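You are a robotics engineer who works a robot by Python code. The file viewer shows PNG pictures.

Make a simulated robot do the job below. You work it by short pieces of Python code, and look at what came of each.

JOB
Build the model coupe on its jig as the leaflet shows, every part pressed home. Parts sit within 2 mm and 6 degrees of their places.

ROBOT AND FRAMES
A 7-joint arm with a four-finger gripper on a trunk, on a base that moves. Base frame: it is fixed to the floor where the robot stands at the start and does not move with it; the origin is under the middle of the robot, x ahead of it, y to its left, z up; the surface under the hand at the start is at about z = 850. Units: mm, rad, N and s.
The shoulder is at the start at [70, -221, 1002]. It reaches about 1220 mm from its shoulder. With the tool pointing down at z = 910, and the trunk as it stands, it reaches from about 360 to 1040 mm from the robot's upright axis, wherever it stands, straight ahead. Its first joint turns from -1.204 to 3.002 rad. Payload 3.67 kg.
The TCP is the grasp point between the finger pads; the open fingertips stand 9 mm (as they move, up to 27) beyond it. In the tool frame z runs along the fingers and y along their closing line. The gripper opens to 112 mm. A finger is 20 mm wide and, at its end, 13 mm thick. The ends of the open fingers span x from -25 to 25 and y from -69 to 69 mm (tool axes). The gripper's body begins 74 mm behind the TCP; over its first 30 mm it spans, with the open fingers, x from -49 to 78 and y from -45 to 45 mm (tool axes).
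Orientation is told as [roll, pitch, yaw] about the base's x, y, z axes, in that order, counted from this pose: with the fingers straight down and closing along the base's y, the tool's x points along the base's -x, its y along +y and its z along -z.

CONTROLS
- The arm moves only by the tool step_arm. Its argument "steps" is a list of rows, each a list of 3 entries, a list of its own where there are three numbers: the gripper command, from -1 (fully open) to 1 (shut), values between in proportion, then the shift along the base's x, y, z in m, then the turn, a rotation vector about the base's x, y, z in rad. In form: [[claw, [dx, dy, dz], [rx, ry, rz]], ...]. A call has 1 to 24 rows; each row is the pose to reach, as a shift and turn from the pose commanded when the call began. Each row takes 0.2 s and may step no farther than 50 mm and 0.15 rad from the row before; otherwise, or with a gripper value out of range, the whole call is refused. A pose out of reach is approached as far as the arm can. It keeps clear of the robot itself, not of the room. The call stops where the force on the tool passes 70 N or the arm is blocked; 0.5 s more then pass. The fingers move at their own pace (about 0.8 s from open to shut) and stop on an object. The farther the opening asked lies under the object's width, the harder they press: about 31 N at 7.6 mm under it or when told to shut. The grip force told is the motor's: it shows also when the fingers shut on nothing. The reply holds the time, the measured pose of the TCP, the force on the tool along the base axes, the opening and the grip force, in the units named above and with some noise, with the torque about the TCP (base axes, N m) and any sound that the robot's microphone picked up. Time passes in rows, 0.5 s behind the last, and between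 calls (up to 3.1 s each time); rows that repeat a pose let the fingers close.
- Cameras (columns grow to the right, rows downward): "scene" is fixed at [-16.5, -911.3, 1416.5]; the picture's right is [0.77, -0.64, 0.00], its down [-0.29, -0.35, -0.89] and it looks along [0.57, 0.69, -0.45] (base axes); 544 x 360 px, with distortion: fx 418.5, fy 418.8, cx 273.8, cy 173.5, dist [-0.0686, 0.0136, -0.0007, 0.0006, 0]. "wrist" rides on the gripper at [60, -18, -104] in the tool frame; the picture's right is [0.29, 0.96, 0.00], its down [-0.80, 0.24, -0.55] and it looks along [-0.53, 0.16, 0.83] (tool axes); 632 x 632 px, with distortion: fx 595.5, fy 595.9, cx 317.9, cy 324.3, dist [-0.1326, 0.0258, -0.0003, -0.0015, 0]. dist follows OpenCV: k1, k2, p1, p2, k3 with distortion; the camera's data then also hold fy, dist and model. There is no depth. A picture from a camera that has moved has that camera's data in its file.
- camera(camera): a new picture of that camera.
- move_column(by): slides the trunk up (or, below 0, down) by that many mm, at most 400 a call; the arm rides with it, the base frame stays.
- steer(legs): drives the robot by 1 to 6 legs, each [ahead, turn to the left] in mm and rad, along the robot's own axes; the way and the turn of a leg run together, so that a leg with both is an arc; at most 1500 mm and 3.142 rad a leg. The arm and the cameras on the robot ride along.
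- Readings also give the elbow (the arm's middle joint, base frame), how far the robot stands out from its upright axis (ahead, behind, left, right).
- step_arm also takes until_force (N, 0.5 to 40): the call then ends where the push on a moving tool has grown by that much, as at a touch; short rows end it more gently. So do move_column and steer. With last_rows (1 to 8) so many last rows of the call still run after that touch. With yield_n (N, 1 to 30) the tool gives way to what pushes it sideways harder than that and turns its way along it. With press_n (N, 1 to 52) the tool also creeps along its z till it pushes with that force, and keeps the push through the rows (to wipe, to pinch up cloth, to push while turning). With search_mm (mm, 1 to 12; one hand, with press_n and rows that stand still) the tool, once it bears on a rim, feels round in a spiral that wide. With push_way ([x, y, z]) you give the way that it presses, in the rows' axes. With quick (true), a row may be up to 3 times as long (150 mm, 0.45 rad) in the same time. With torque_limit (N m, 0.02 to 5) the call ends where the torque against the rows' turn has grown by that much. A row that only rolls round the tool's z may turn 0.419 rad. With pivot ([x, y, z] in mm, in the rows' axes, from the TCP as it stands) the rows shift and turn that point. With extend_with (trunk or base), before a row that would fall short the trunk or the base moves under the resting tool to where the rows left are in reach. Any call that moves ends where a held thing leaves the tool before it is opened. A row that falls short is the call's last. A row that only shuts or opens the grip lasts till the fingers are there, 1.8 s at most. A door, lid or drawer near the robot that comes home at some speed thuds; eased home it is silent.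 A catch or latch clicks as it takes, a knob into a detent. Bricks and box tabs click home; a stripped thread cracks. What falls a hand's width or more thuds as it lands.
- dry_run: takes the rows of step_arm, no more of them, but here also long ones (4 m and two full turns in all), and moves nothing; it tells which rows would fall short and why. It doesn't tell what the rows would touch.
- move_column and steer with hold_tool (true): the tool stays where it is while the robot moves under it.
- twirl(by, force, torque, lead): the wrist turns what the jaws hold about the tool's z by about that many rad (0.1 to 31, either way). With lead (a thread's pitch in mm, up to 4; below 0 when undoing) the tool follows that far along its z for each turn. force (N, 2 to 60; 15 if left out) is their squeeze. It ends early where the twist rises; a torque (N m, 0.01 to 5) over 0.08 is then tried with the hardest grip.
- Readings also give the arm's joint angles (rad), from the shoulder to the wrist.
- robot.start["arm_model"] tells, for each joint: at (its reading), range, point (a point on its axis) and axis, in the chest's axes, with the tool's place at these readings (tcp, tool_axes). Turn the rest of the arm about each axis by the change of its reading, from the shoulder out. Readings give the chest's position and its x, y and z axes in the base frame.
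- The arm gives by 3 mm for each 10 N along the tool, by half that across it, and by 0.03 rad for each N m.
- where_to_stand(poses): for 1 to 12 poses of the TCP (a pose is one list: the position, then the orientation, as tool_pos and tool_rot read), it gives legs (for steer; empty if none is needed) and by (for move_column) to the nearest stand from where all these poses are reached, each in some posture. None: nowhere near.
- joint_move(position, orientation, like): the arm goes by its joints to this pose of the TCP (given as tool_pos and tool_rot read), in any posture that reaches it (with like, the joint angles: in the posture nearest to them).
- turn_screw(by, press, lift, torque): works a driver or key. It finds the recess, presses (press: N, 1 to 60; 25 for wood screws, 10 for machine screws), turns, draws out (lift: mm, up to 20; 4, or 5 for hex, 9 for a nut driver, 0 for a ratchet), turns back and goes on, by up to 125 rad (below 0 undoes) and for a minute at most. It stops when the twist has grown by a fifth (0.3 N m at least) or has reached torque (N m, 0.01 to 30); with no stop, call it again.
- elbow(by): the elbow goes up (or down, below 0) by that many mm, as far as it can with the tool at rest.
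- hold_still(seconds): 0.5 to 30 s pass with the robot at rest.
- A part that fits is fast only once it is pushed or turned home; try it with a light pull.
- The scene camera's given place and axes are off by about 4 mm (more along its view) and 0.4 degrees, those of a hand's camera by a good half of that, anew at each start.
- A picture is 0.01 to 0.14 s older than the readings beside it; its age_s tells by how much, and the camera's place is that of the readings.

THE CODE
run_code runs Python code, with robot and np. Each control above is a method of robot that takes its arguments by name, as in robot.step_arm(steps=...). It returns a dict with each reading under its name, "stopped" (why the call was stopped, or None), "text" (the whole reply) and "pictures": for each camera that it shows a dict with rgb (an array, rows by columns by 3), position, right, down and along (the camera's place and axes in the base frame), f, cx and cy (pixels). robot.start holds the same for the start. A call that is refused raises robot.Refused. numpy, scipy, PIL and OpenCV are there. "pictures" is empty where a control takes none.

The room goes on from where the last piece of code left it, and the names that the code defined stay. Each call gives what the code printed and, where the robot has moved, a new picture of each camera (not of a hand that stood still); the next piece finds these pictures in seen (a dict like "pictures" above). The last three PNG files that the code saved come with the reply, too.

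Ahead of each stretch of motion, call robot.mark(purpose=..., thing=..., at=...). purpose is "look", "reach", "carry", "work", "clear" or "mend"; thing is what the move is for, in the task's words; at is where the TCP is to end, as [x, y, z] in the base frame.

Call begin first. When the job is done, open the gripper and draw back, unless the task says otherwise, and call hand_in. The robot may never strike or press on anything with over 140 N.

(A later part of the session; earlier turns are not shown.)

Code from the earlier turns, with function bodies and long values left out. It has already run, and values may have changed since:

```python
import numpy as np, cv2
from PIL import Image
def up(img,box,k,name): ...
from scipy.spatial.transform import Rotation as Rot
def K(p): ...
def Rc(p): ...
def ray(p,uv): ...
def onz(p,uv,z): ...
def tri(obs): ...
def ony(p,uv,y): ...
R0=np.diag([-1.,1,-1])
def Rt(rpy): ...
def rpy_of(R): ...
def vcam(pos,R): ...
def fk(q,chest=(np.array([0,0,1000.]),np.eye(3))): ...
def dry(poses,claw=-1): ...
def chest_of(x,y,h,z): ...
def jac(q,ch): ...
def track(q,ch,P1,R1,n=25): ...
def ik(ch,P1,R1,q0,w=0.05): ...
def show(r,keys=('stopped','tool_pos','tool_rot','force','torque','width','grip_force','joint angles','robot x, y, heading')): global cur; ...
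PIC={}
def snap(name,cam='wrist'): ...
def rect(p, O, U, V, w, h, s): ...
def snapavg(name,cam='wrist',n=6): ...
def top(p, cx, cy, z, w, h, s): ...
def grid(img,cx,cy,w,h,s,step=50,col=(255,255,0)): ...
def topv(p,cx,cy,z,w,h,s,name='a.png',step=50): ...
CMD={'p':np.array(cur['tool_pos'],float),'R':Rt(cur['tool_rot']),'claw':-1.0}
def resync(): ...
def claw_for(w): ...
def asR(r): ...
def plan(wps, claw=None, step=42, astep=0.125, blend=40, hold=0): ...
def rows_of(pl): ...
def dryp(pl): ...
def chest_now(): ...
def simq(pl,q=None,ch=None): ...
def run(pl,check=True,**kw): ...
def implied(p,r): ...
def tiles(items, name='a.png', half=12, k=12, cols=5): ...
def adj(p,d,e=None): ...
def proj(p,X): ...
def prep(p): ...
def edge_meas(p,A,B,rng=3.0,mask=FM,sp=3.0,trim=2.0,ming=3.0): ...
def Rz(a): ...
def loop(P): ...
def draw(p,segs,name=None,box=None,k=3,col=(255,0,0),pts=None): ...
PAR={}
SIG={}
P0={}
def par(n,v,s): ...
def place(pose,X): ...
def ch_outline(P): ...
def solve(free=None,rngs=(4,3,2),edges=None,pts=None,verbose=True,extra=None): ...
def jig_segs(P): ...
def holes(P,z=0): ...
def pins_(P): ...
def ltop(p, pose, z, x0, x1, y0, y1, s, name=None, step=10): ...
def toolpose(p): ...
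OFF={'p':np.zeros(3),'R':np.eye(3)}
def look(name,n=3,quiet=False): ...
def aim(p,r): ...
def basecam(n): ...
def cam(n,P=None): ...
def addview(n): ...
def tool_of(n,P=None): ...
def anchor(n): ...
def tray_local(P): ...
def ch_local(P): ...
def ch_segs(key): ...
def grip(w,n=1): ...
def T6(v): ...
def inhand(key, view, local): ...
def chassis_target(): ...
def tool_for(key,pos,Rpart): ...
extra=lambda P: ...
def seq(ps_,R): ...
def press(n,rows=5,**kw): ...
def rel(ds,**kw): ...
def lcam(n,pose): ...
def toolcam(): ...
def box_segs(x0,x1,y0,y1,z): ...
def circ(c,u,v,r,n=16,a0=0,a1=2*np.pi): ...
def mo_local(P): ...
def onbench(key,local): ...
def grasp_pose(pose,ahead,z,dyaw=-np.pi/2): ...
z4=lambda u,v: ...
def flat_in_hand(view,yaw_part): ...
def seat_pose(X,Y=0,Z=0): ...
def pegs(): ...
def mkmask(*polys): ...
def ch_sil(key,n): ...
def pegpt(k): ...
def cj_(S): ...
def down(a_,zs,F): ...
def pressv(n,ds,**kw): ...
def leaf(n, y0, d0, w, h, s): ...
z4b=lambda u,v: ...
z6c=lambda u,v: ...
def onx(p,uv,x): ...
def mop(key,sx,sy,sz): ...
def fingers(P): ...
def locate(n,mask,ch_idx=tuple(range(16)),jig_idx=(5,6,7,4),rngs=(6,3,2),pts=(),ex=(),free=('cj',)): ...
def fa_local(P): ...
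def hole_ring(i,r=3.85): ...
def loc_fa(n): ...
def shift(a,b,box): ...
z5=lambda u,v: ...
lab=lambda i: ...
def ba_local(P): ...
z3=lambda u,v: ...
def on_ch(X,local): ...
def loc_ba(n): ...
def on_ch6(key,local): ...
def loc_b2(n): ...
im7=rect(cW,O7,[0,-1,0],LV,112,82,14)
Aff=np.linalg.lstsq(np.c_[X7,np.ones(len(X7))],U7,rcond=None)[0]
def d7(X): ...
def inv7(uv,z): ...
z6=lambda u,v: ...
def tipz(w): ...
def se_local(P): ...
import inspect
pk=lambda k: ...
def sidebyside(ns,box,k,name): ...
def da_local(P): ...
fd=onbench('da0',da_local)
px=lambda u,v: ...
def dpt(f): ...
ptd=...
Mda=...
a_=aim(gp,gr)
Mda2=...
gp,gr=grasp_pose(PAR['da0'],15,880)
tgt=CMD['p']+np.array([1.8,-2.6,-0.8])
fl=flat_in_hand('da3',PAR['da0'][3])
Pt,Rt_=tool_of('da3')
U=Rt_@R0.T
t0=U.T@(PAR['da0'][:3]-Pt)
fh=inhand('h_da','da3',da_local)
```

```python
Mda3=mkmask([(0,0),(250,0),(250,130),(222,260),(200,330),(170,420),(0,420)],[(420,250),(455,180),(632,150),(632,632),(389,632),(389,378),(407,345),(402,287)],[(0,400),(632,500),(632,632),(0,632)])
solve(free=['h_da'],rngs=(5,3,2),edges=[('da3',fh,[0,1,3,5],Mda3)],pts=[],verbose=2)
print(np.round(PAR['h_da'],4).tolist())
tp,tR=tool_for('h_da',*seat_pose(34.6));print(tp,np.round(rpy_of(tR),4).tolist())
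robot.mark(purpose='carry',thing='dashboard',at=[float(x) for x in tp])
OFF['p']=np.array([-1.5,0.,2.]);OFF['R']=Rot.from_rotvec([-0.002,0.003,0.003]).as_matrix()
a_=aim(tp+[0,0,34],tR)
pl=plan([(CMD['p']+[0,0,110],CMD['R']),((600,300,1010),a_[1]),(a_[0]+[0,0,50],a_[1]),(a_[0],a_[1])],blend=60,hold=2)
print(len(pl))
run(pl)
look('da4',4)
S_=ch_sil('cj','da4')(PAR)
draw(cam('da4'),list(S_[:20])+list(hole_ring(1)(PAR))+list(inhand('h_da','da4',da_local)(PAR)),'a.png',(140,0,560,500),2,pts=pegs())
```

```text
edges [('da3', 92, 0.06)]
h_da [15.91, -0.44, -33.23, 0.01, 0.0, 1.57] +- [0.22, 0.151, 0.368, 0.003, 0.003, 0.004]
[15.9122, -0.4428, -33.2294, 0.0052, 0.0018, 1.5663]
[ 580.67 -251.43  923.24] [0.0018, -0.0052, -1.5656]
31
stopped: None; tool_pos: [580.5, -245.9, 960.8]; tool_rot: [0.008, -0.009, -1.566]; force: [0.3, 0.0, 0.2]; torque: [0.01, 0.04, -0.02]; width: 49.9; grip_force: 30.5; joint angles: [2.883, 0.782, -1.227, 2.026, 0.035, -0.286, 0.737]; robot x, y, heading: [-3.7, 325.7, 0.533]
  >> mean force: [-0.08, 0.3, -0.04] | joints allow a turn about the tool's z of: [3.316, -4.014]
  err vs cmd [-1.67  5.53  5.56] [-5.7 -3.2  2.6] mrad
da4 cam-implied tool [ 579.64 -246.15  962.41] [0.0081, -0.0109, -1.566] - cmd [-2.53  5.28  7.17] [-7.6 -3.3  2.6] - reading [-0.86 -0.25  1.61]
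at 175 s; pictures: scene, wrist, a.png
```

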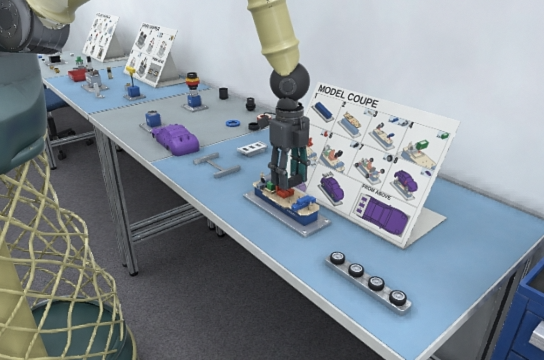

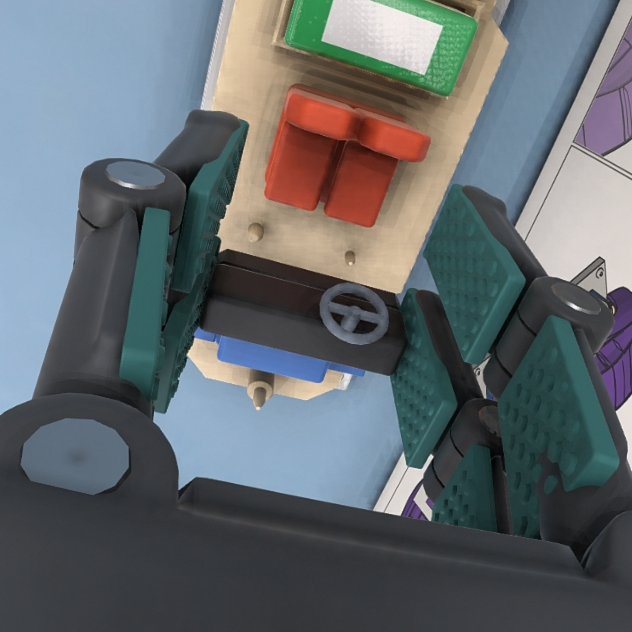

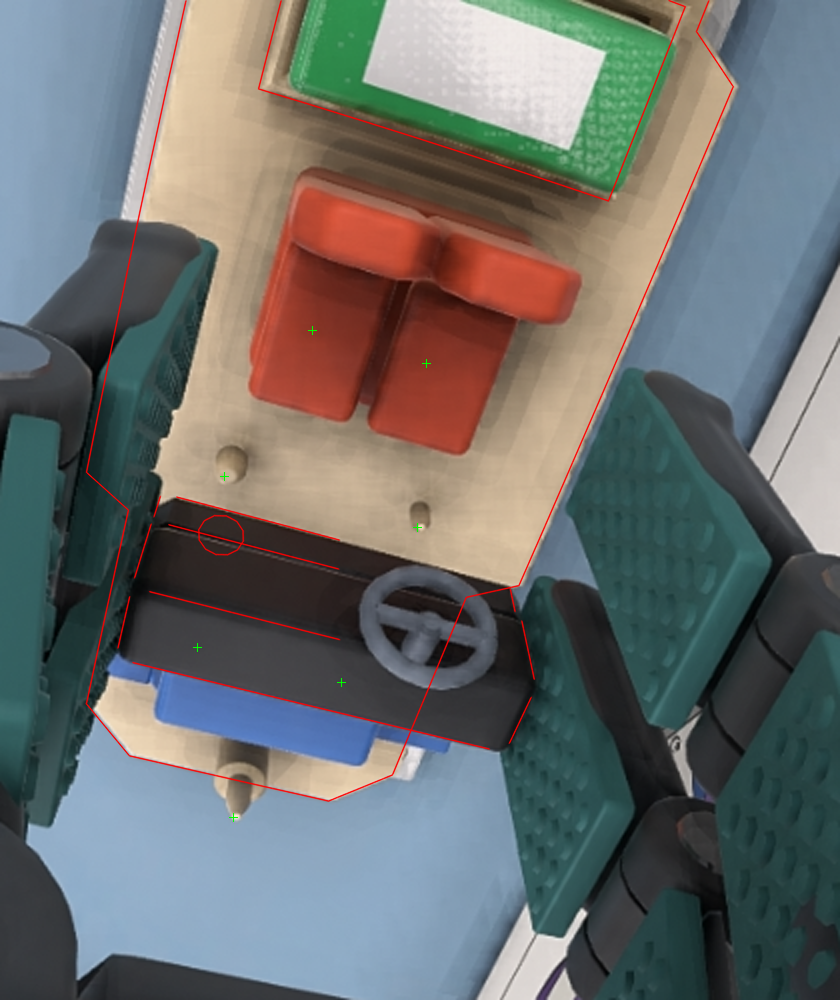

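```python
MDA=mkmask([(0,632),(0,390),(30,390),(75,160),(150,155),(185,105),(252,115),(235,205),(222,245),(400,288),(422,285),(420,250),(455,178),(505,195),(545,275),(620,305),(632,632),(400,500),(388,380),(198,335),(175,410),(180,480)],[(243,375),(277,375),(277,415),(243,415)])
locate('da4',MDA,ch_idx=(2,3,6,7,8,11,16,17),jig_idx=(5,7),free=())
fh=inhand('h_da','da4',da_local);h0=PAR['h_da'].copy()
solve(free=['h_da'],rngs=(3,2),edges=[('da4',fh,[0,1,3,5],Mda3)],pts=[],verbose=2);print(PAR['h_da']-h0)
S_=ch_sil('cj','da4')(PAR)
draw(cam('da4'),list(S_[:20])+list(inhand('h_da','da4',da_local)(PAR)),'a.png',(180,170,440,420),4,pts=pegs())
```

```text
edges [('da4', 203, 0.18), ('da4', 95, 0.27)]
anchor da4 [ 579.71 -246.39  960.99] [0.0091, -0.0095, -1.566] off [-2.46  5.04  5.75]
  vs reading [-0.79 -0.49  0.19] vs cam [ 0.07 -0.24 -1.42]
edges [('da4', 92, 0.13)]
h_da [15.86, 0.12, -32.95, 0.0, 0.0, 1.57] +- [0.222, 0.157, 0.369, 0.003, 0.003, 0.004]
[-0.06  0.56  0.28 -0.    0.    0.  ]
at 175 s; pictures: a.png
```

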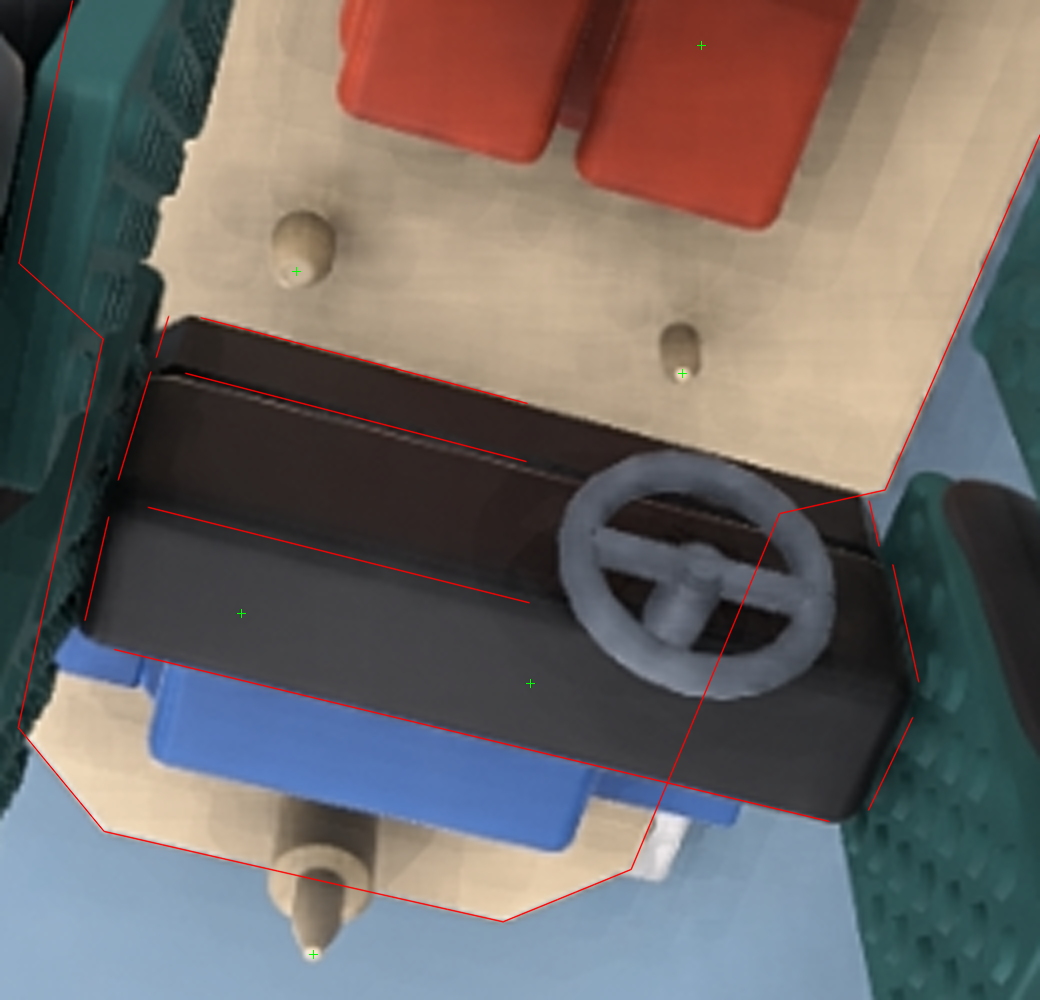

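```python
PAR['h_da'][:3]=[15.9,-0.25,-33.0]
tp,tR=tool_for('h_da',*seat_pose(34.6));print(tp,np.round(rpy_of(tR),4).tolist())
a_=aim(tp+[0,0,9.5],tR)
run(seq([a_[0]+[0,0,17],a_[0]+[0,0,4],a_[0],a_[0],a_[0]],a_[1]),check=False)
look('da5',4)
locate('da5',MDA,ch_idx=(2,3,6,7,8,11,16,17),jig_idx=(5,7),free=(),rngs=(8,5,3,2))
def err(n): 
    Pt,Rt_=tool_of(n);return Pt-tp,np.round(Rot.from_matrix(Rt_@tR.T).as_rotvec()*1000,1)
def partpos(key,n):
    X=inhand(key,n,lambda P:[[0,0,0]])(PAR)[0];return Rz(PAR['cj'][3]).T@(X-PAR['cj'][:3])
print('tool - target',err('da5'),partpos('h_da','da5'))
S_=ch_sil('cj','da5')(PAR)
draw(cam('da5'),list(S_[:20])+list(inhand('h_da','da5',da_local)(PAR))+list(on_ch(-0.4,se_local)(PAR)),'a.png',(140,0,560,500),2,pts=pegs())
```

```text
[ 580.5  -251.5   923.04] [0.002, -0.0036, -1.5673]
stopped: None; tool_pos: [582.0, -252.8, 927.1]; tool_rot: [0.0, -0.003, -1.565]; force: [-2.8, 5.9, 4.7]; torque: [0.11, 0.09, 0.0]; width: 49.9; grip_force: 30.5; joint angles: [2.854, 0.855, -1.21, 1.977, 0.035, -0.272, 0.731]; robot x, y, heading: [-3.7, 325.7, 0.533]
  >> mean force: [-0.07, 0.13, 0.39] | joints allow a turn about the tool's z of: [3.316, -4.014]
  err vs cmd [-0.96  3.74  0.31] [-5.6 -2.4  5. ] mrad
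da5 cam-implied tool [ 580.58 -252.32  927.33] [-0.0024, -0.0011, -1.5654] - cmd [-2.38  4.21  0.54] [-3.8  0.   4.6] - reading [-1.42  0.48  0.23]
edges [('da5', 217, 0.18), ('da5', 58, 0.48)]
anchor da5 [ 581.09 -253.08  927.36] [0.0001, -0.0042, -1.5658] off [-1.86  3.46  0.58]
  vs reading [-0.91 -0.28  0.26] vs cam [ 0.51 -0.75  0.04]
tool - target (array([ 0.6 , -1.58,  4.33]), array([-0.6,  1.9,  1.5])) [36.2   0.56  4.34]
at 177 s; pictures: scene, wrist, a.png
```

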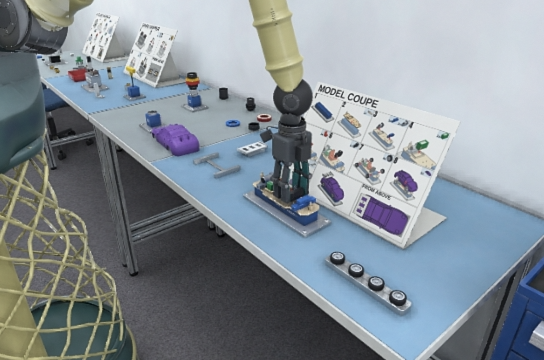

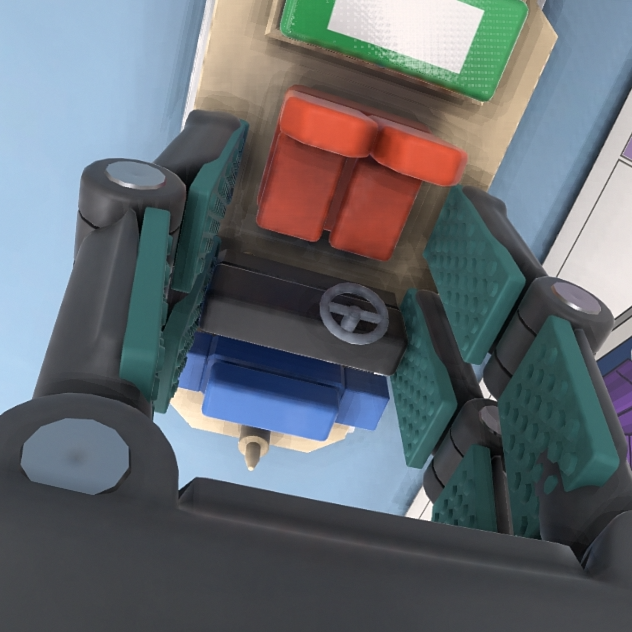

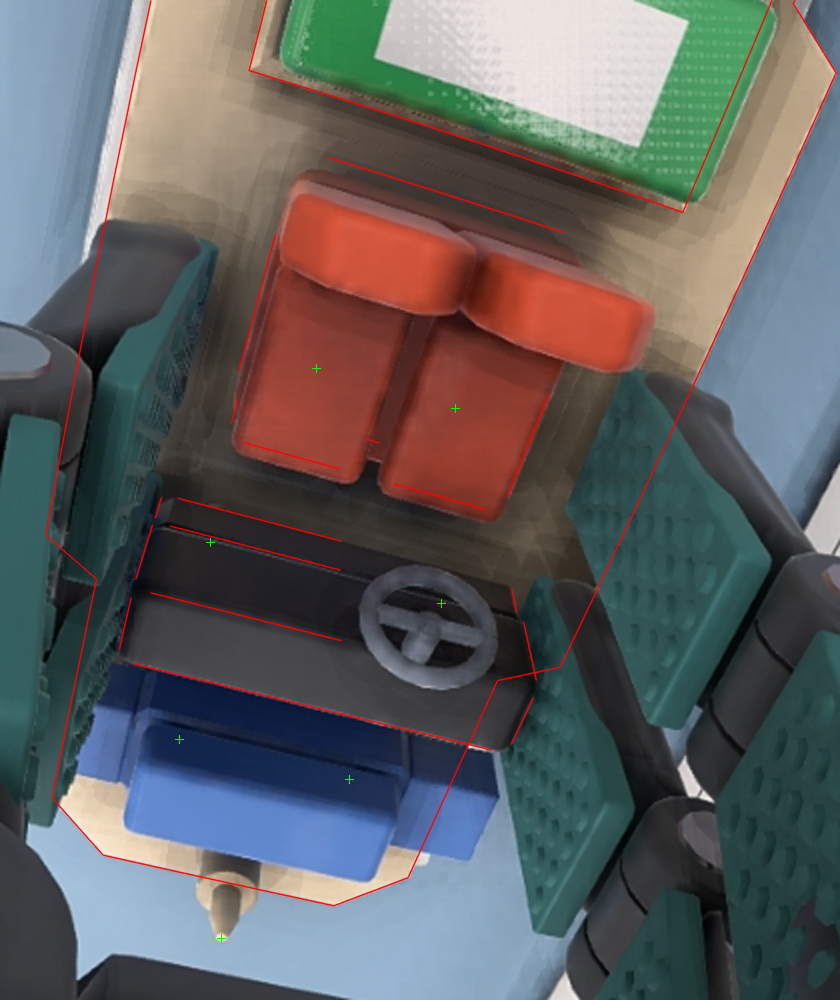

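```python
robot.mark(purpose='work',thing='dashboard',at=[float(x) for x in tp])
r=pressv(14,[[-0.8,1.9,0]]*5)
look('da6',3)
locate('da6',MDA,ch_idx=(2,3,6,7,8,11,16,17),jig_idx=(5,7),free=(),rngs=(8,5,3,2))
print('tool - target',err('da6'),partpos('h_da','da6'))
```

```text
stopped: None; tool_pos: [580.8, -251.7, 922.2]; tool_rot: [0.0, -0.005, -1.568]; force: [-1.5, 1.9, 11.6]; torque: [0.0, 0.14, -0.05]; width: 49.9; grip_force: 30.9; joint angles: [2.84, 0.862, -1.201, 1.976, 0.035, -0.264, 0.733]; robot x, y, heading: [-3.7, 325.7, 0.533]
  >> mean force: [-2.33, 1.9, 6.49] | joints allow a turn about the tool's z of: [3.316, -4.014] | heard: snap
da6 cam-implied tool [ 580.62 -251.57  921.88] [-0.0055, -0.0062, -1.5658] - cmd [-1.53  3.07  0.26] [-8.9  3.1  4.1] - reading [-0.18  0.13 -0.32]
edges [('da6', 208, 0.23), ('da6', 102, 0.4)]
anchor da6 [ 580.22 -251.91  922.59] [-0.002, -0.0072, -1.5669] off [-1.94  2.73  0.97]
  vs reading [-0.58 -0.21  0.39] vs cam [-0.4  -0.34  0.71]
tool - target (array([-0.28, -0.41, -0.44]), array([-3.6,  4. ,  0.4])) [35.13 -0.4  -0.38]
at 178 s; pictures: scene, wrist
```

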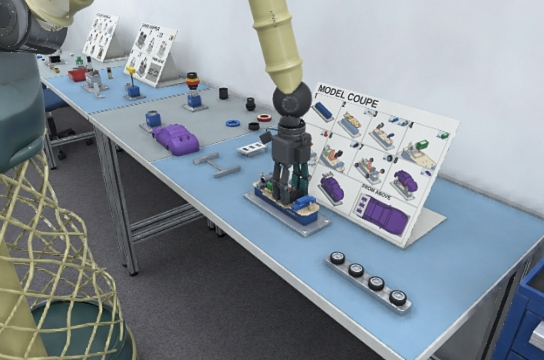

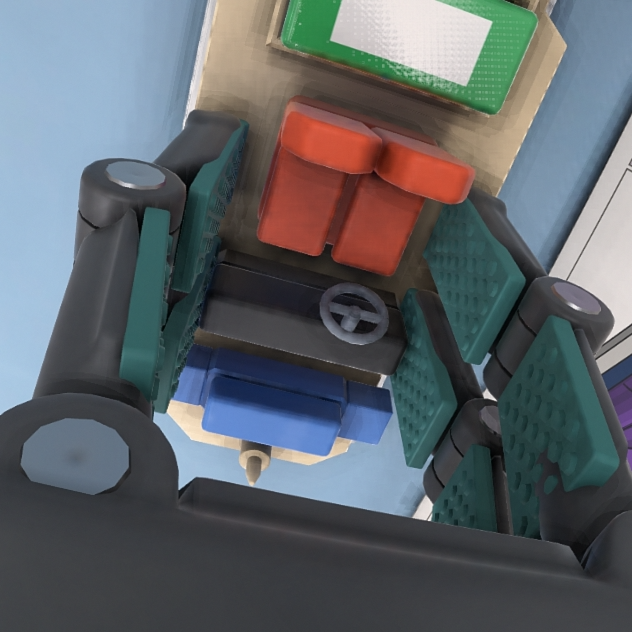

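```python
robot.mark(purpose='work',thing='dashboard',at=[float(x) for x in tp+[0,0,2]])
r=rel([[-0.5,0.4,4],[-0.7,0.6,8],[-0.7,0.6,8],[-0.7,0.6,8]])
look('da7',3)
sidebyside(['da6','da7'],(150,0,570,500),2,'a.png')
```

```text
stopped: None; tool_pos: [581.5, -252.3, 923.9]; tool_rot: [-0.003, 0.0, -1.567]; force: [-1.3, 2.1, -2.7]; torque: [0.0, 0.04, -0.07]; width: 49.9; grip_force: 30.8; joint angles: [2.848, 0.857, -1.206, 1.981, 0.037, -0.267, 0.73]; robot x, y, heading: [-3.7, 325.7, 0.533]
  >> mean force: [-2.19, 3.04, -2.86] | joints allow a turn about the tool's z of: [3.316, -4.014]
da7 cam-implied tool [ 581.69 -250.9   923.63] [-0.002, -0.0028, -1.5658] - cmd [ 0.23  3.13 -5.99] [-5.4 -0.3  4.2] - reading [ 0.19  1.4  -0.27]
at 179 s; pictures: scene, wrist, a.png
```

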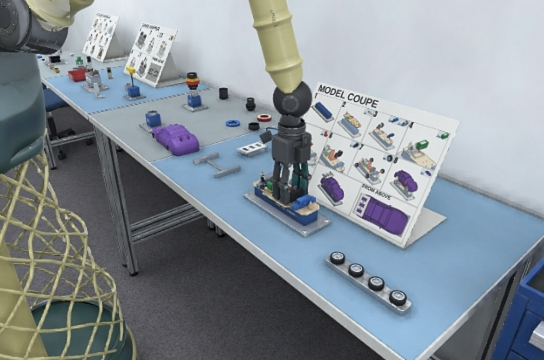

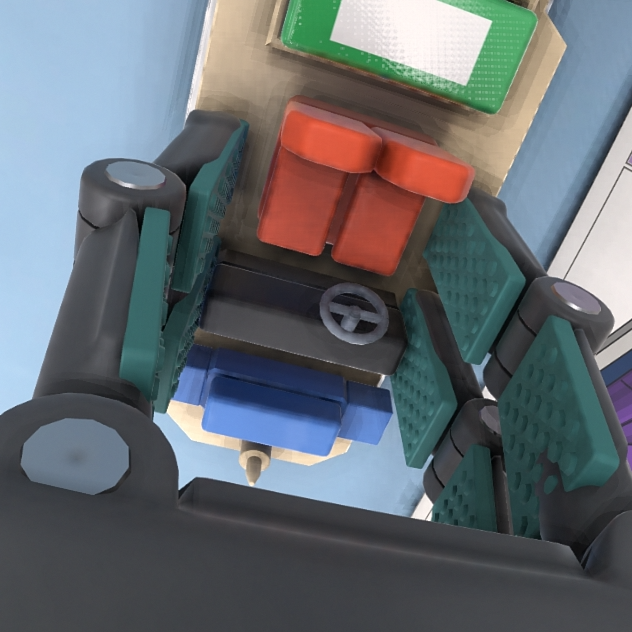

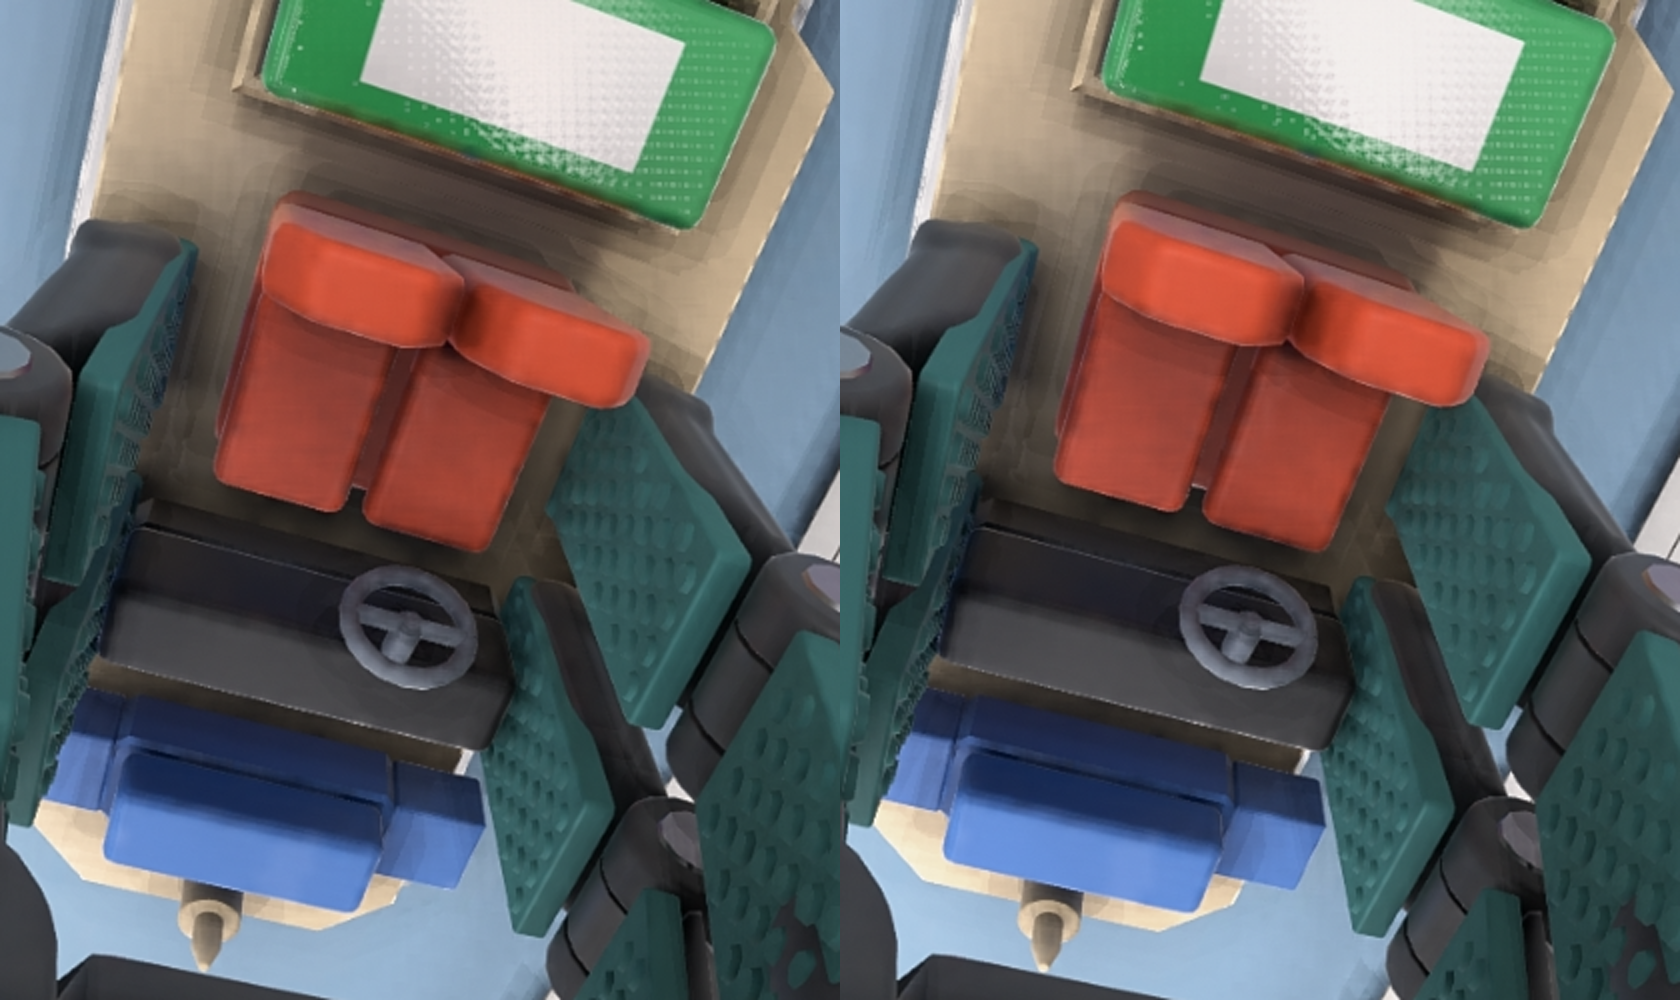

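```python
print(PAR['lf9'],PAR['mount'],SIG['mount'])
for nm,Pq in [('wheel0',[525,-466,870.]),('wheel3',[525,-615,870.])]:
    for n in PIC:
        try: p=cam(n)
        except Exception: p=PIC[n]
        d=(np.array(Pq)-np.array(p['position']))@np.array(p['along'])
        if d<=0: continue
        uv=proj(p,[Pq])[0];H,W=p['rgb'].shape[:2]
        if 0<uv[0]<W and 0<uv[1]<H: print(nm,n,uv,round(d),np.round(p['position']))
sc=snapavg('s3','scene',10)
up(sc['rgb'],(315,235,425,325),10,'a.png')
Image.fromarray(cv2.resize(PIC['W0']['rgb'][0:100,150:430],None,fx=5,fy=5,interpolation=cv2.INTER_CUBIC)).save('b.png')
print(type(im7),getattr(im7,'shape',None))
Image.fromarray(im7).save('c.png')
```

```text
[ 666.63 -215.3   858.63] [-0.99 -1.52 -2.32 -0.68  2.19 -0.73] [1.3 1.3 1.8 3.  3.  3. ]
wheel0 scene1 [337.73 259.09] 861 [ -16. -911. 1416.]
wheel0 jig1 [179.43 534.66] 589 [ 579.   81. 1202.]
wheel0 W0 [366.22  40.41] 316 [ 489. -504. 1219.]
wheel0 ch5 [ 72.66 609.79] 281 [ 561. -168. 1025.]
wheel0 ch6 [ 71.75 613.02] 275 [ 561. -173. 1021.]
wheel0 cj1 [ 29.19 570.96] 363 [ 568. -109. 1119.]
wheel0 s2 [337.73 259.09] 861 [ -16. -911. 1416.]
wheel0 mo11 [ 51.13 620.17] 461 [ 569.   62. 1066.]
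wheel0 fa4 [ 93.58 468.29] 250 [ 563. -257. 1044.]
wheel0 fa5 [ 91.64 493.93] 246 [ 561. -251. 1035.]
wheel0 fa6 [ 84.   512.61] 235 [ 560. -254. 1024.]
wheel0 fa7 [ 83.26 514.79] 234 [ 560. -254. 1024.]
wheel0 fa8 [ 85.43 506.26] 237 [ 561. -254. 1027.]
wheel0 ba4 [ 94.72 573.23] 336 [ 558. -132. 1066.]
wheel0 ba5 [ 80.68 610.55] 314 [ 560. -134. 1042.]
wheel0 ba6 [ 83.02 622.91] 311 [ 560. -133. 1037.]
wheel0 ba7 [ 81.1  627.78] 308 [ 560. -134. 1037.]
wheel0 ba8 [ 84.2  608.36] 303 [ 560. -148. 1038.]
wheel0 ba9 [ 83.04 611.73] 302 [ 560. -148. 1038.]
wheel0 ba10 [ 82.13 612.84] 301 [ 560. -148. 1038.]
wheel0 ba11 [ 86.34 601.6 ] 307 [ 561. -148. 1042.]
wheel0 ba12 [ 81.88 611.82] 301 [ 560. -149. 1038.]
wheel0 ba13 [ 85.36 598.  ] 309 [ 560. -148. 1048.]
wheel0 se6 [103.9  542.26] 309 [ 559. -176. 1062.]
wheel0 se7 [ 84.21 586.66] 287 [ 561. -175. 1037.]
wheel0 se8 [ 84.92 595.14] 282 [ 562. -177. 1032.]
wheel0 se9 [ 83.95 600.18] 281 [ 561. -176. 1030.]
wheel0 se10 [ 82.9  597.05] 280 [ 562. -178. 1031.]
wheel0 da4 [101.47 522.1 ] 308 [ 559. -183. 1066.]
wheel0 da5 [ 81.81 571.04] 277 [ 561. -190. 1033.]
wheel0 da6 [ 81.78 579.94] 274 [ 561. -189. 1028.]
wheel0 da7 [ 78.89 579.55] 274 [ 562. -189. 1030.]
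wheel3 scene1 [397.7  298.08] 759 [ -16. -911. 1416.]
wheel3 jig1 [177.24 601.96] 680 [ 579.   81. 1202.]
wheel3 s2 [397.7  298.08] 759 [ -16. -911. 1416.]
pos spread [0. 0. 0.]
<class 'numpy.ndarray'> (1148, 1568, 3)
at 179 s; pictures: a.png, b.png, c.png
```

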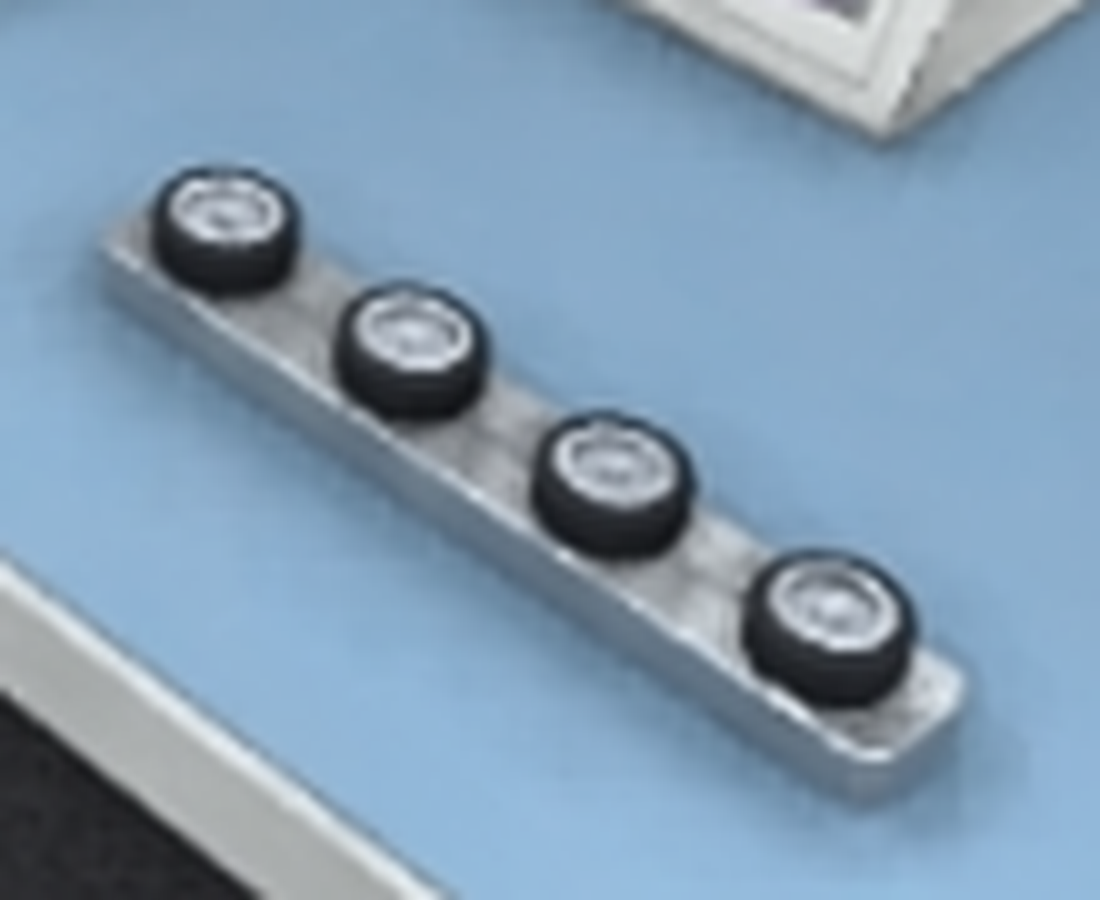

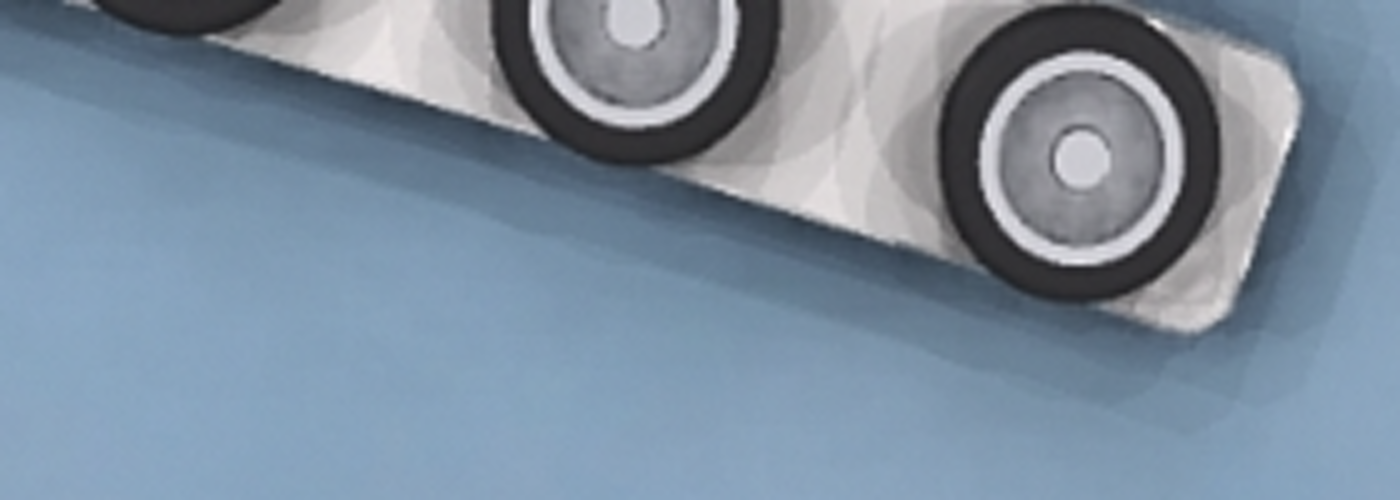

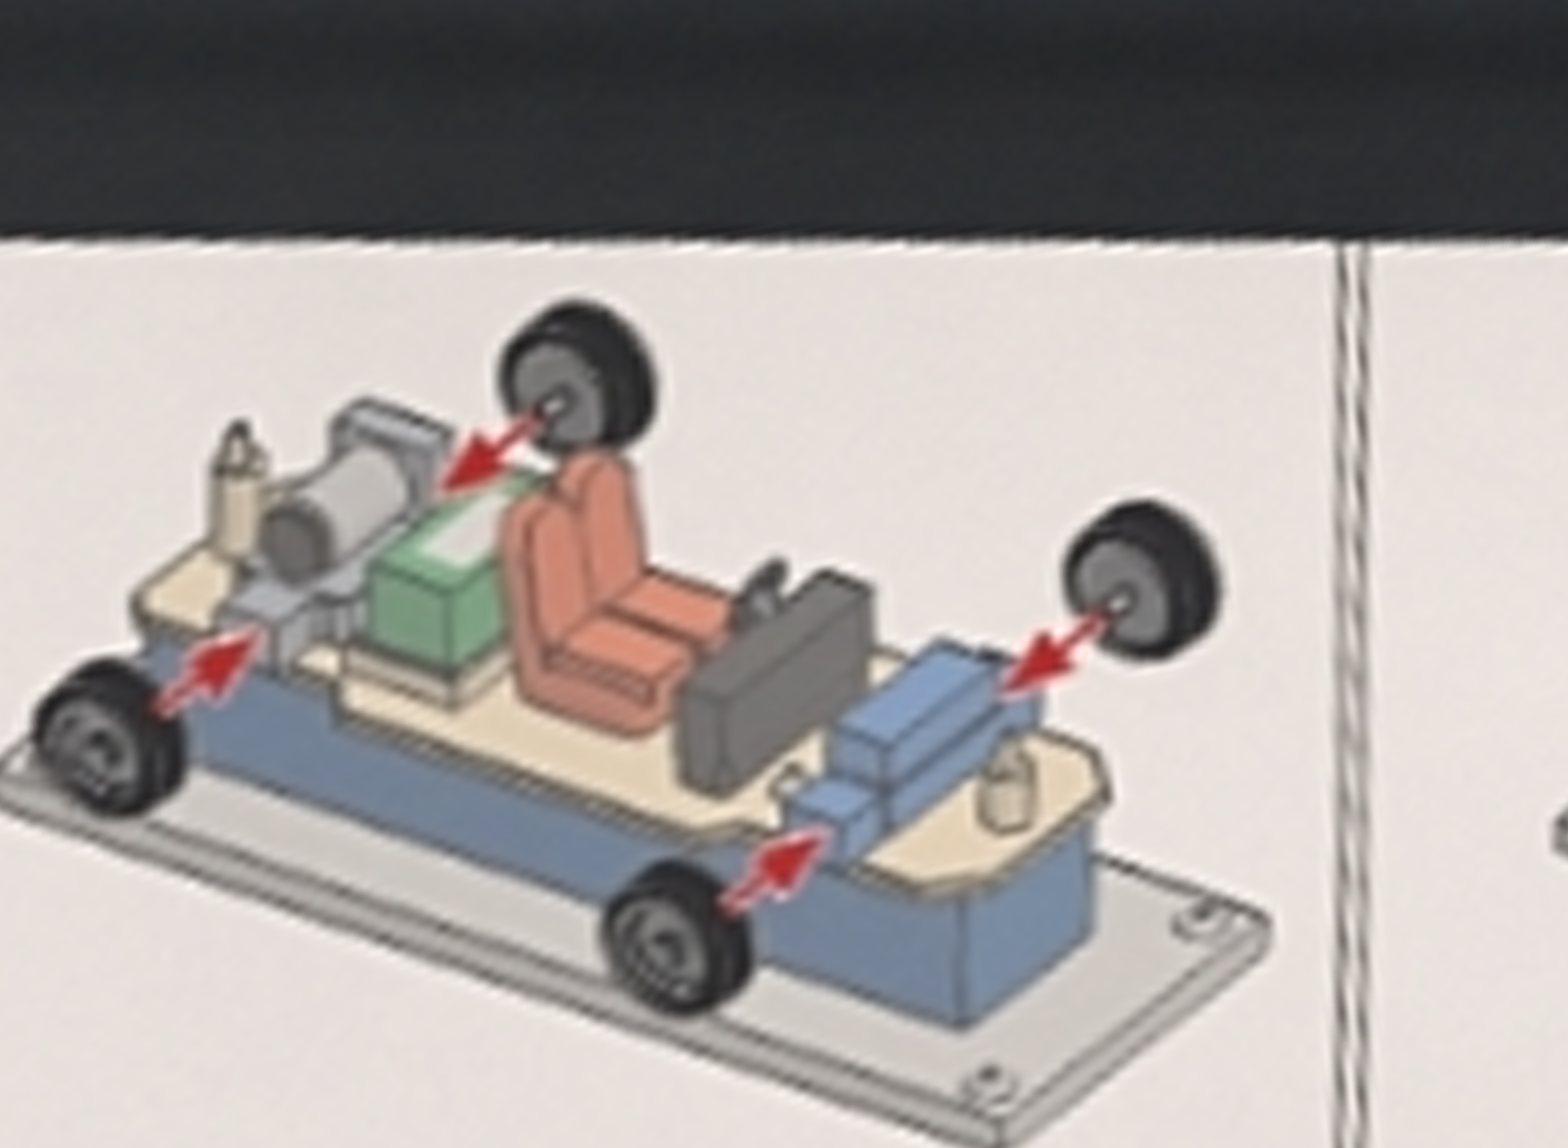

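```python
pW=cam('W0') if 'e_W0' in PAR else PIC['W0'];print('e_W0' in PAR)
pw=lambda u,v:np.array([(u+.5)/5-.5+150,(v+.5)/5-.5])
ps=lambda u,v:np.array([(u+.5)/10-.5+315,(v+.5)/10-.5+235])
print('hub0',tri([pW,sc],[pw(1082,158),ps(227,210)]),'hub1',tri([pW,sc],[pw(636,20),ps(413,330)]))
for z in (860,866,872):
    a,b=onz(pW,pw(940,150),z),onz(pW,pw(1219,160),z);c,d=onz(pW,pw(1080,3),z),onz(pW,pw(1075,301),z)
    print(z,'dia',np.linalg.norm(a-b),np.linalg.norm(c-d),'hub0',onz(pW,pw(1082,158),z),'hub1',onz(pW,pw(636,20),z))
for z in (856,860):
    print(z,[onz(pW,pw(*q),z) for q in [(1240,50),(1296,125),(1238,300),(1150,325),(210,42)]])
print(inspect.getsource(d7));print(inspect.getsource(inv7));print(Aff)
# scene: rack corner heights
for q in [(880,795),(880,752),(105,278),(105,243)]: print(q,onz(sc,ps(*q),850.))
print('per px', np.linalg.norm(proj(sc,[[510,-635,850]])[0]-proj(sc,[[510,-635,860]])[0]))
```

```text
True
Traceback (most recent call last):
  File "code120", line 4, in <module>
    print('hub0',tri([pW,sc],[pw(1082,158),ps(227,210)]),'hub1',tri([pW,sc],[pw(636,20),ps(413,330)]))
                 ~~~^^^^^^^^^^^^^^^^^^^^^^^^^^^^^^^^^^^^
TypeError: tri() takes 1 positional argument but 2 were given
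at 179 s; pictures: none, as the robot has not moved
```

```python
print('hub0',tri([(pW,pw(1082,158)),(sc,ps(227,210))]),'hub1',tri([(pW,pw(636,20)),(sc,ps(413,330))]))
for z in (860,866,872):
    a,b=onz(pW,pw(940,150),z),onz(pW,pw(1219,160),z);c,d=onz(pW,pw(1080,3),z),onz(pW,pw(1075,301),z)
    print(z,'dia',np.linalg.norm(a-b),np.linalg.norm(c-d),'hub0',onz(pW,pw(1082,158),z),'hub1',onz(pW,pw(636,20),z))
for z in (856,860):
    print(z,[onz(pW,pw(*q),z) for q in [(1240,50),(1296,125),(1238,300),(1150,325),(210,42)]])
print(Aff)
for q in [(880,795),(880,752),(105,278),(105,243)]: print(q,onz(sc,ps(*q),850.))
print('px per 10mm', np.linalg.norm(proj(sc,[[510,-635,850]])[0]-proj(sc,[[510,-635,860]])[0]))
```

```text
hub0 (array([ 519.12, -468.93,  883.75]), [array([ 0.3, -0.1]), array([0.1, 0. ])]) hub1 (array([ 519.72, -517.36,  882.87]), [array([-0.4,  0.2]), array([-0.1,  0. ])])
860 dia 31.304734932000507 31.891337558523787 hub0 [ 521.36 -466.6   860.  ] hub1 [ 521.65 -518.1   860.  ]
866 dia 30.781375600083642 31.358171276975032 hub0 [ 520.82 -467.22  866.  ] hub1 [ 521.1  -517.86  866.  ]
872 dia 30.258016268166855 30.825004995426333 hub0 [ 520.28 -467.85  872.  ] hub1 [ 520.56 -517.63  872.  ]
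856 [array([ 505.44, -452.97,  856.  ]), array([ 511.05, -444.22,  856.  ]), array([ 531.16, -443.97,  856.  ]), array([ 536.87, -452.78,  856.  ]), array([ 537.09, -563.57,  856.  ])]
860 [array([ 505.26, -453.54,  860.  ]), array([ 510.81, -444.88,  860.  ]), array([ 530.69, -444.63,  860.  ]), array([ 536.35, -453.34,  860.  ]), array([ 536.56, -562.92,  860.  ])]
[[  4.22   1.45]
 [  2.94  -2.21]
 [ -0.    -4.49]
 [627.52 684.45]]
(880, 795) [ 517.28 -634.59  850.  ]
(880, 752) [ 526.26 -628.23  850.  ]
(105, 278) [ 515.99 -439.89  850.  ]
(105, 243) [ 524.47 -431.65  850.  ]
px per 10mm 4.130054261064242
at 179 s; pictures: none, as the robot has not moved
```

```python
def leafpts(pl_,ys,zs):
    Y,Z=np.meshgrid(ys,zs);return np.stack([pl_[0]+pl_[1]*(Z-890)+pl_[2]*(Y+230),Y,Z],-1)
def samp(p,X,mask=None):
    uv=proj(p,X.reshape(-1,3)).reshape(X.shape[:2]+(2,)).astype(np.float32)
    d=(X-np.array(p['position']))@np.array(p['along']);r=np.linalg.norm(X-np.array(p['position']),axis=-1)
    im=cv2.remap(p['rgb'],uv[...,0],uv[...,1],cv2.INTER_LINEAR)
    ok=(d/r>0.7)&(uv[...,0]>2)&(uv[...,0]<629)&(uv[...,1]>2)&(uv[...,1]<629)
    if mask is not None: ok&=cv2.remap(mask.astype(np.uint8),uv[...,0],uv[...,1],cv2.INTER_NEAREST)==0
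    return im,ok
ys=np.arange(-80,-540,-0.5);zs=np.arange(990,840,-0.5)
pl0=[684,0.554,0.0]
out=[]
for n in ['W0','cj1','mo11','da4','fa4']:
    im,ok=samp(cam(n),leafpts(pl0,ys,zs));im[~ok]=0;out.append(im)
Image.fromarray(np.vstack(out)).save('a.png')
```

```text
at 179 s; pictures: a.png
```

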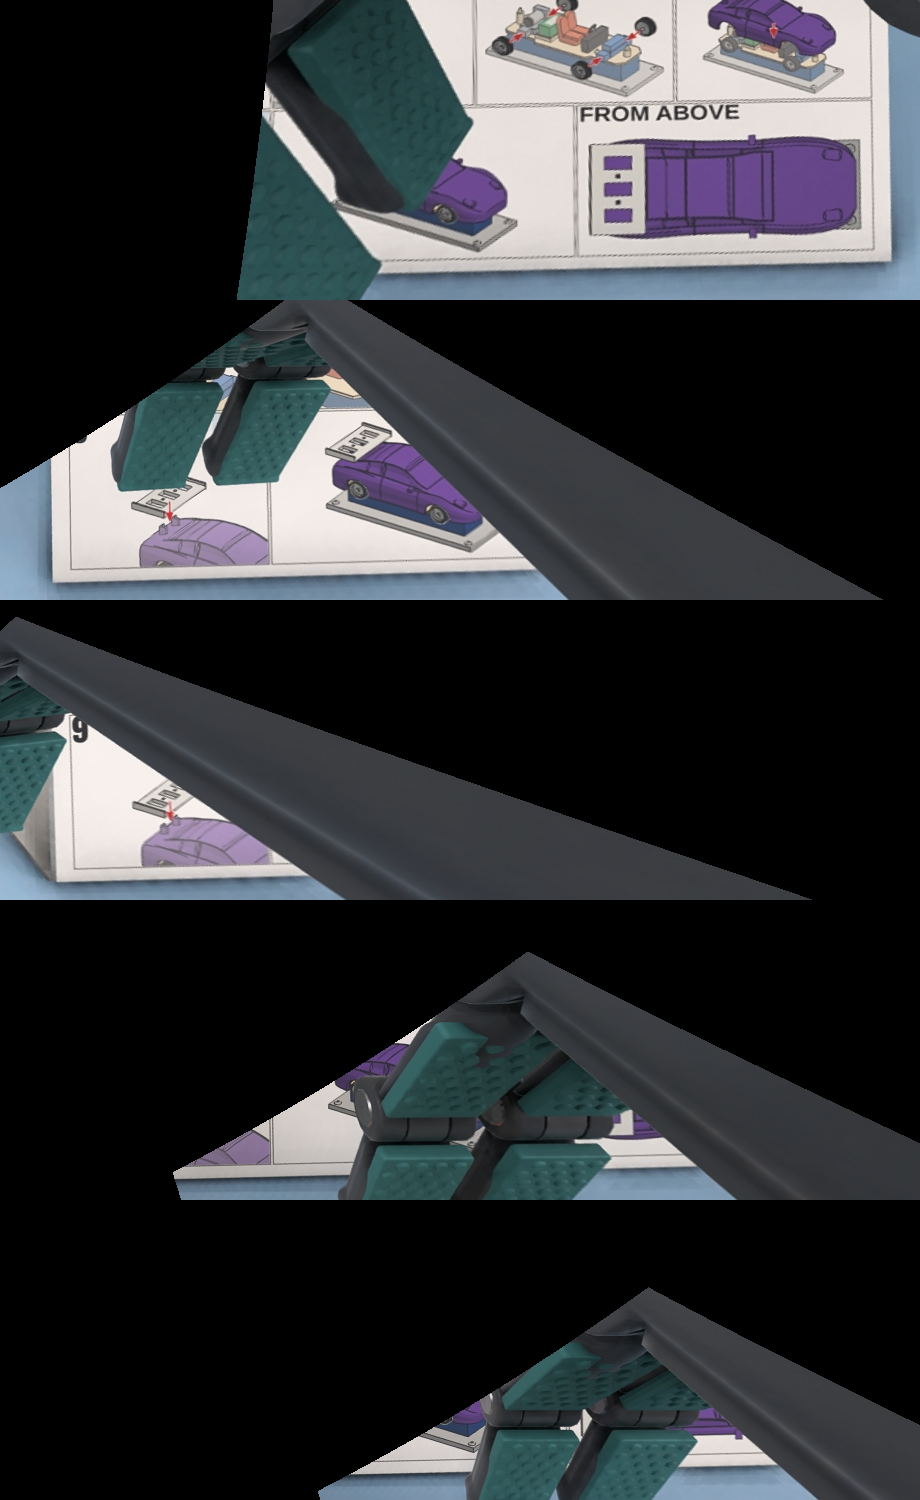

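```python
from scipy.optimize import minimize
def ncc(pl_,a,b,box):
    y0,y1,z0,z1=box;X=leafpts(pl_,np.arange(y0,y1,-0.5),np.arange(z0,z1,-0.5))
    A=cv2.GaussianBlur(samp(cam(a),X)[0].astype(np.float32),(0,0),1);B=cv2.GaussianBlur(samp(cam(b),X)[0].astype(np.float32),(0,0),1)
    A-=A.mean((0,1));B-=B.mean((0,1));return (A*B).sum()/np.sqrt((A*A).sum()*(B*B).sum())
REG=[('W0','cj1',(-298,-318,900,868)),('cj1','mo11',(-150,-185,890,855)),('cj1','da4',(-195,-240,872,853)),('cj1','leaf0',(-250,-320,920,870)),('W0','leaf0',(-370,-500,930,870)),('W0','leaf1',(-370,-500,980,870))]
for a,b,box in REG:
    if 'e_'+b not in PAR: addview(b)
    xs=np.arange(676,696,0.5);sc_=[ncc([x,0.554,-0.024],a,b,box) for x in xs]
    print(a,b,box,xs[np.argmax(sc_)],round(max(sc_),3),np.round(cam(b)['position']))
out=[]
for n in ['W0','cj1','leaf0','leaf1']:
    im,ok=samp(cam(n),leafpts([685,0.554,-0.024],ys,np.arange(1130,840,-0.5)));im[~ok]=0;out.append(im)
Image.fromarray(np.vstack([np.hstack(out[:2]),np.hstack(out[2:])])).save('a.png')
```

```text
W0 cj1 (-298, -318, 900, 868) 685.0 0.693 [ 568. -109. 1119.]
cj1 mo11 (-150, -185, 890, 855) 685.0 0.923 [ 569.   62. 1066.]
cj1 da4 (-195, -240, 872, 853) 684.0 0.976 [ 559. -183. 1066.]
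cj1 leaf0 (-250, -320, 920, 870) 676.0 0.649 [ 490. -504. 1518.]
W0 leaf0 (-370, -500, 930, 870) 686.5 0.992 [ 490. -504. 1518.]
W0 leaf1 (-370, -500, 980, 870) 686.5 0.986 [ 559. -426. 1518.]
at 179 s; pictures: a.png
```

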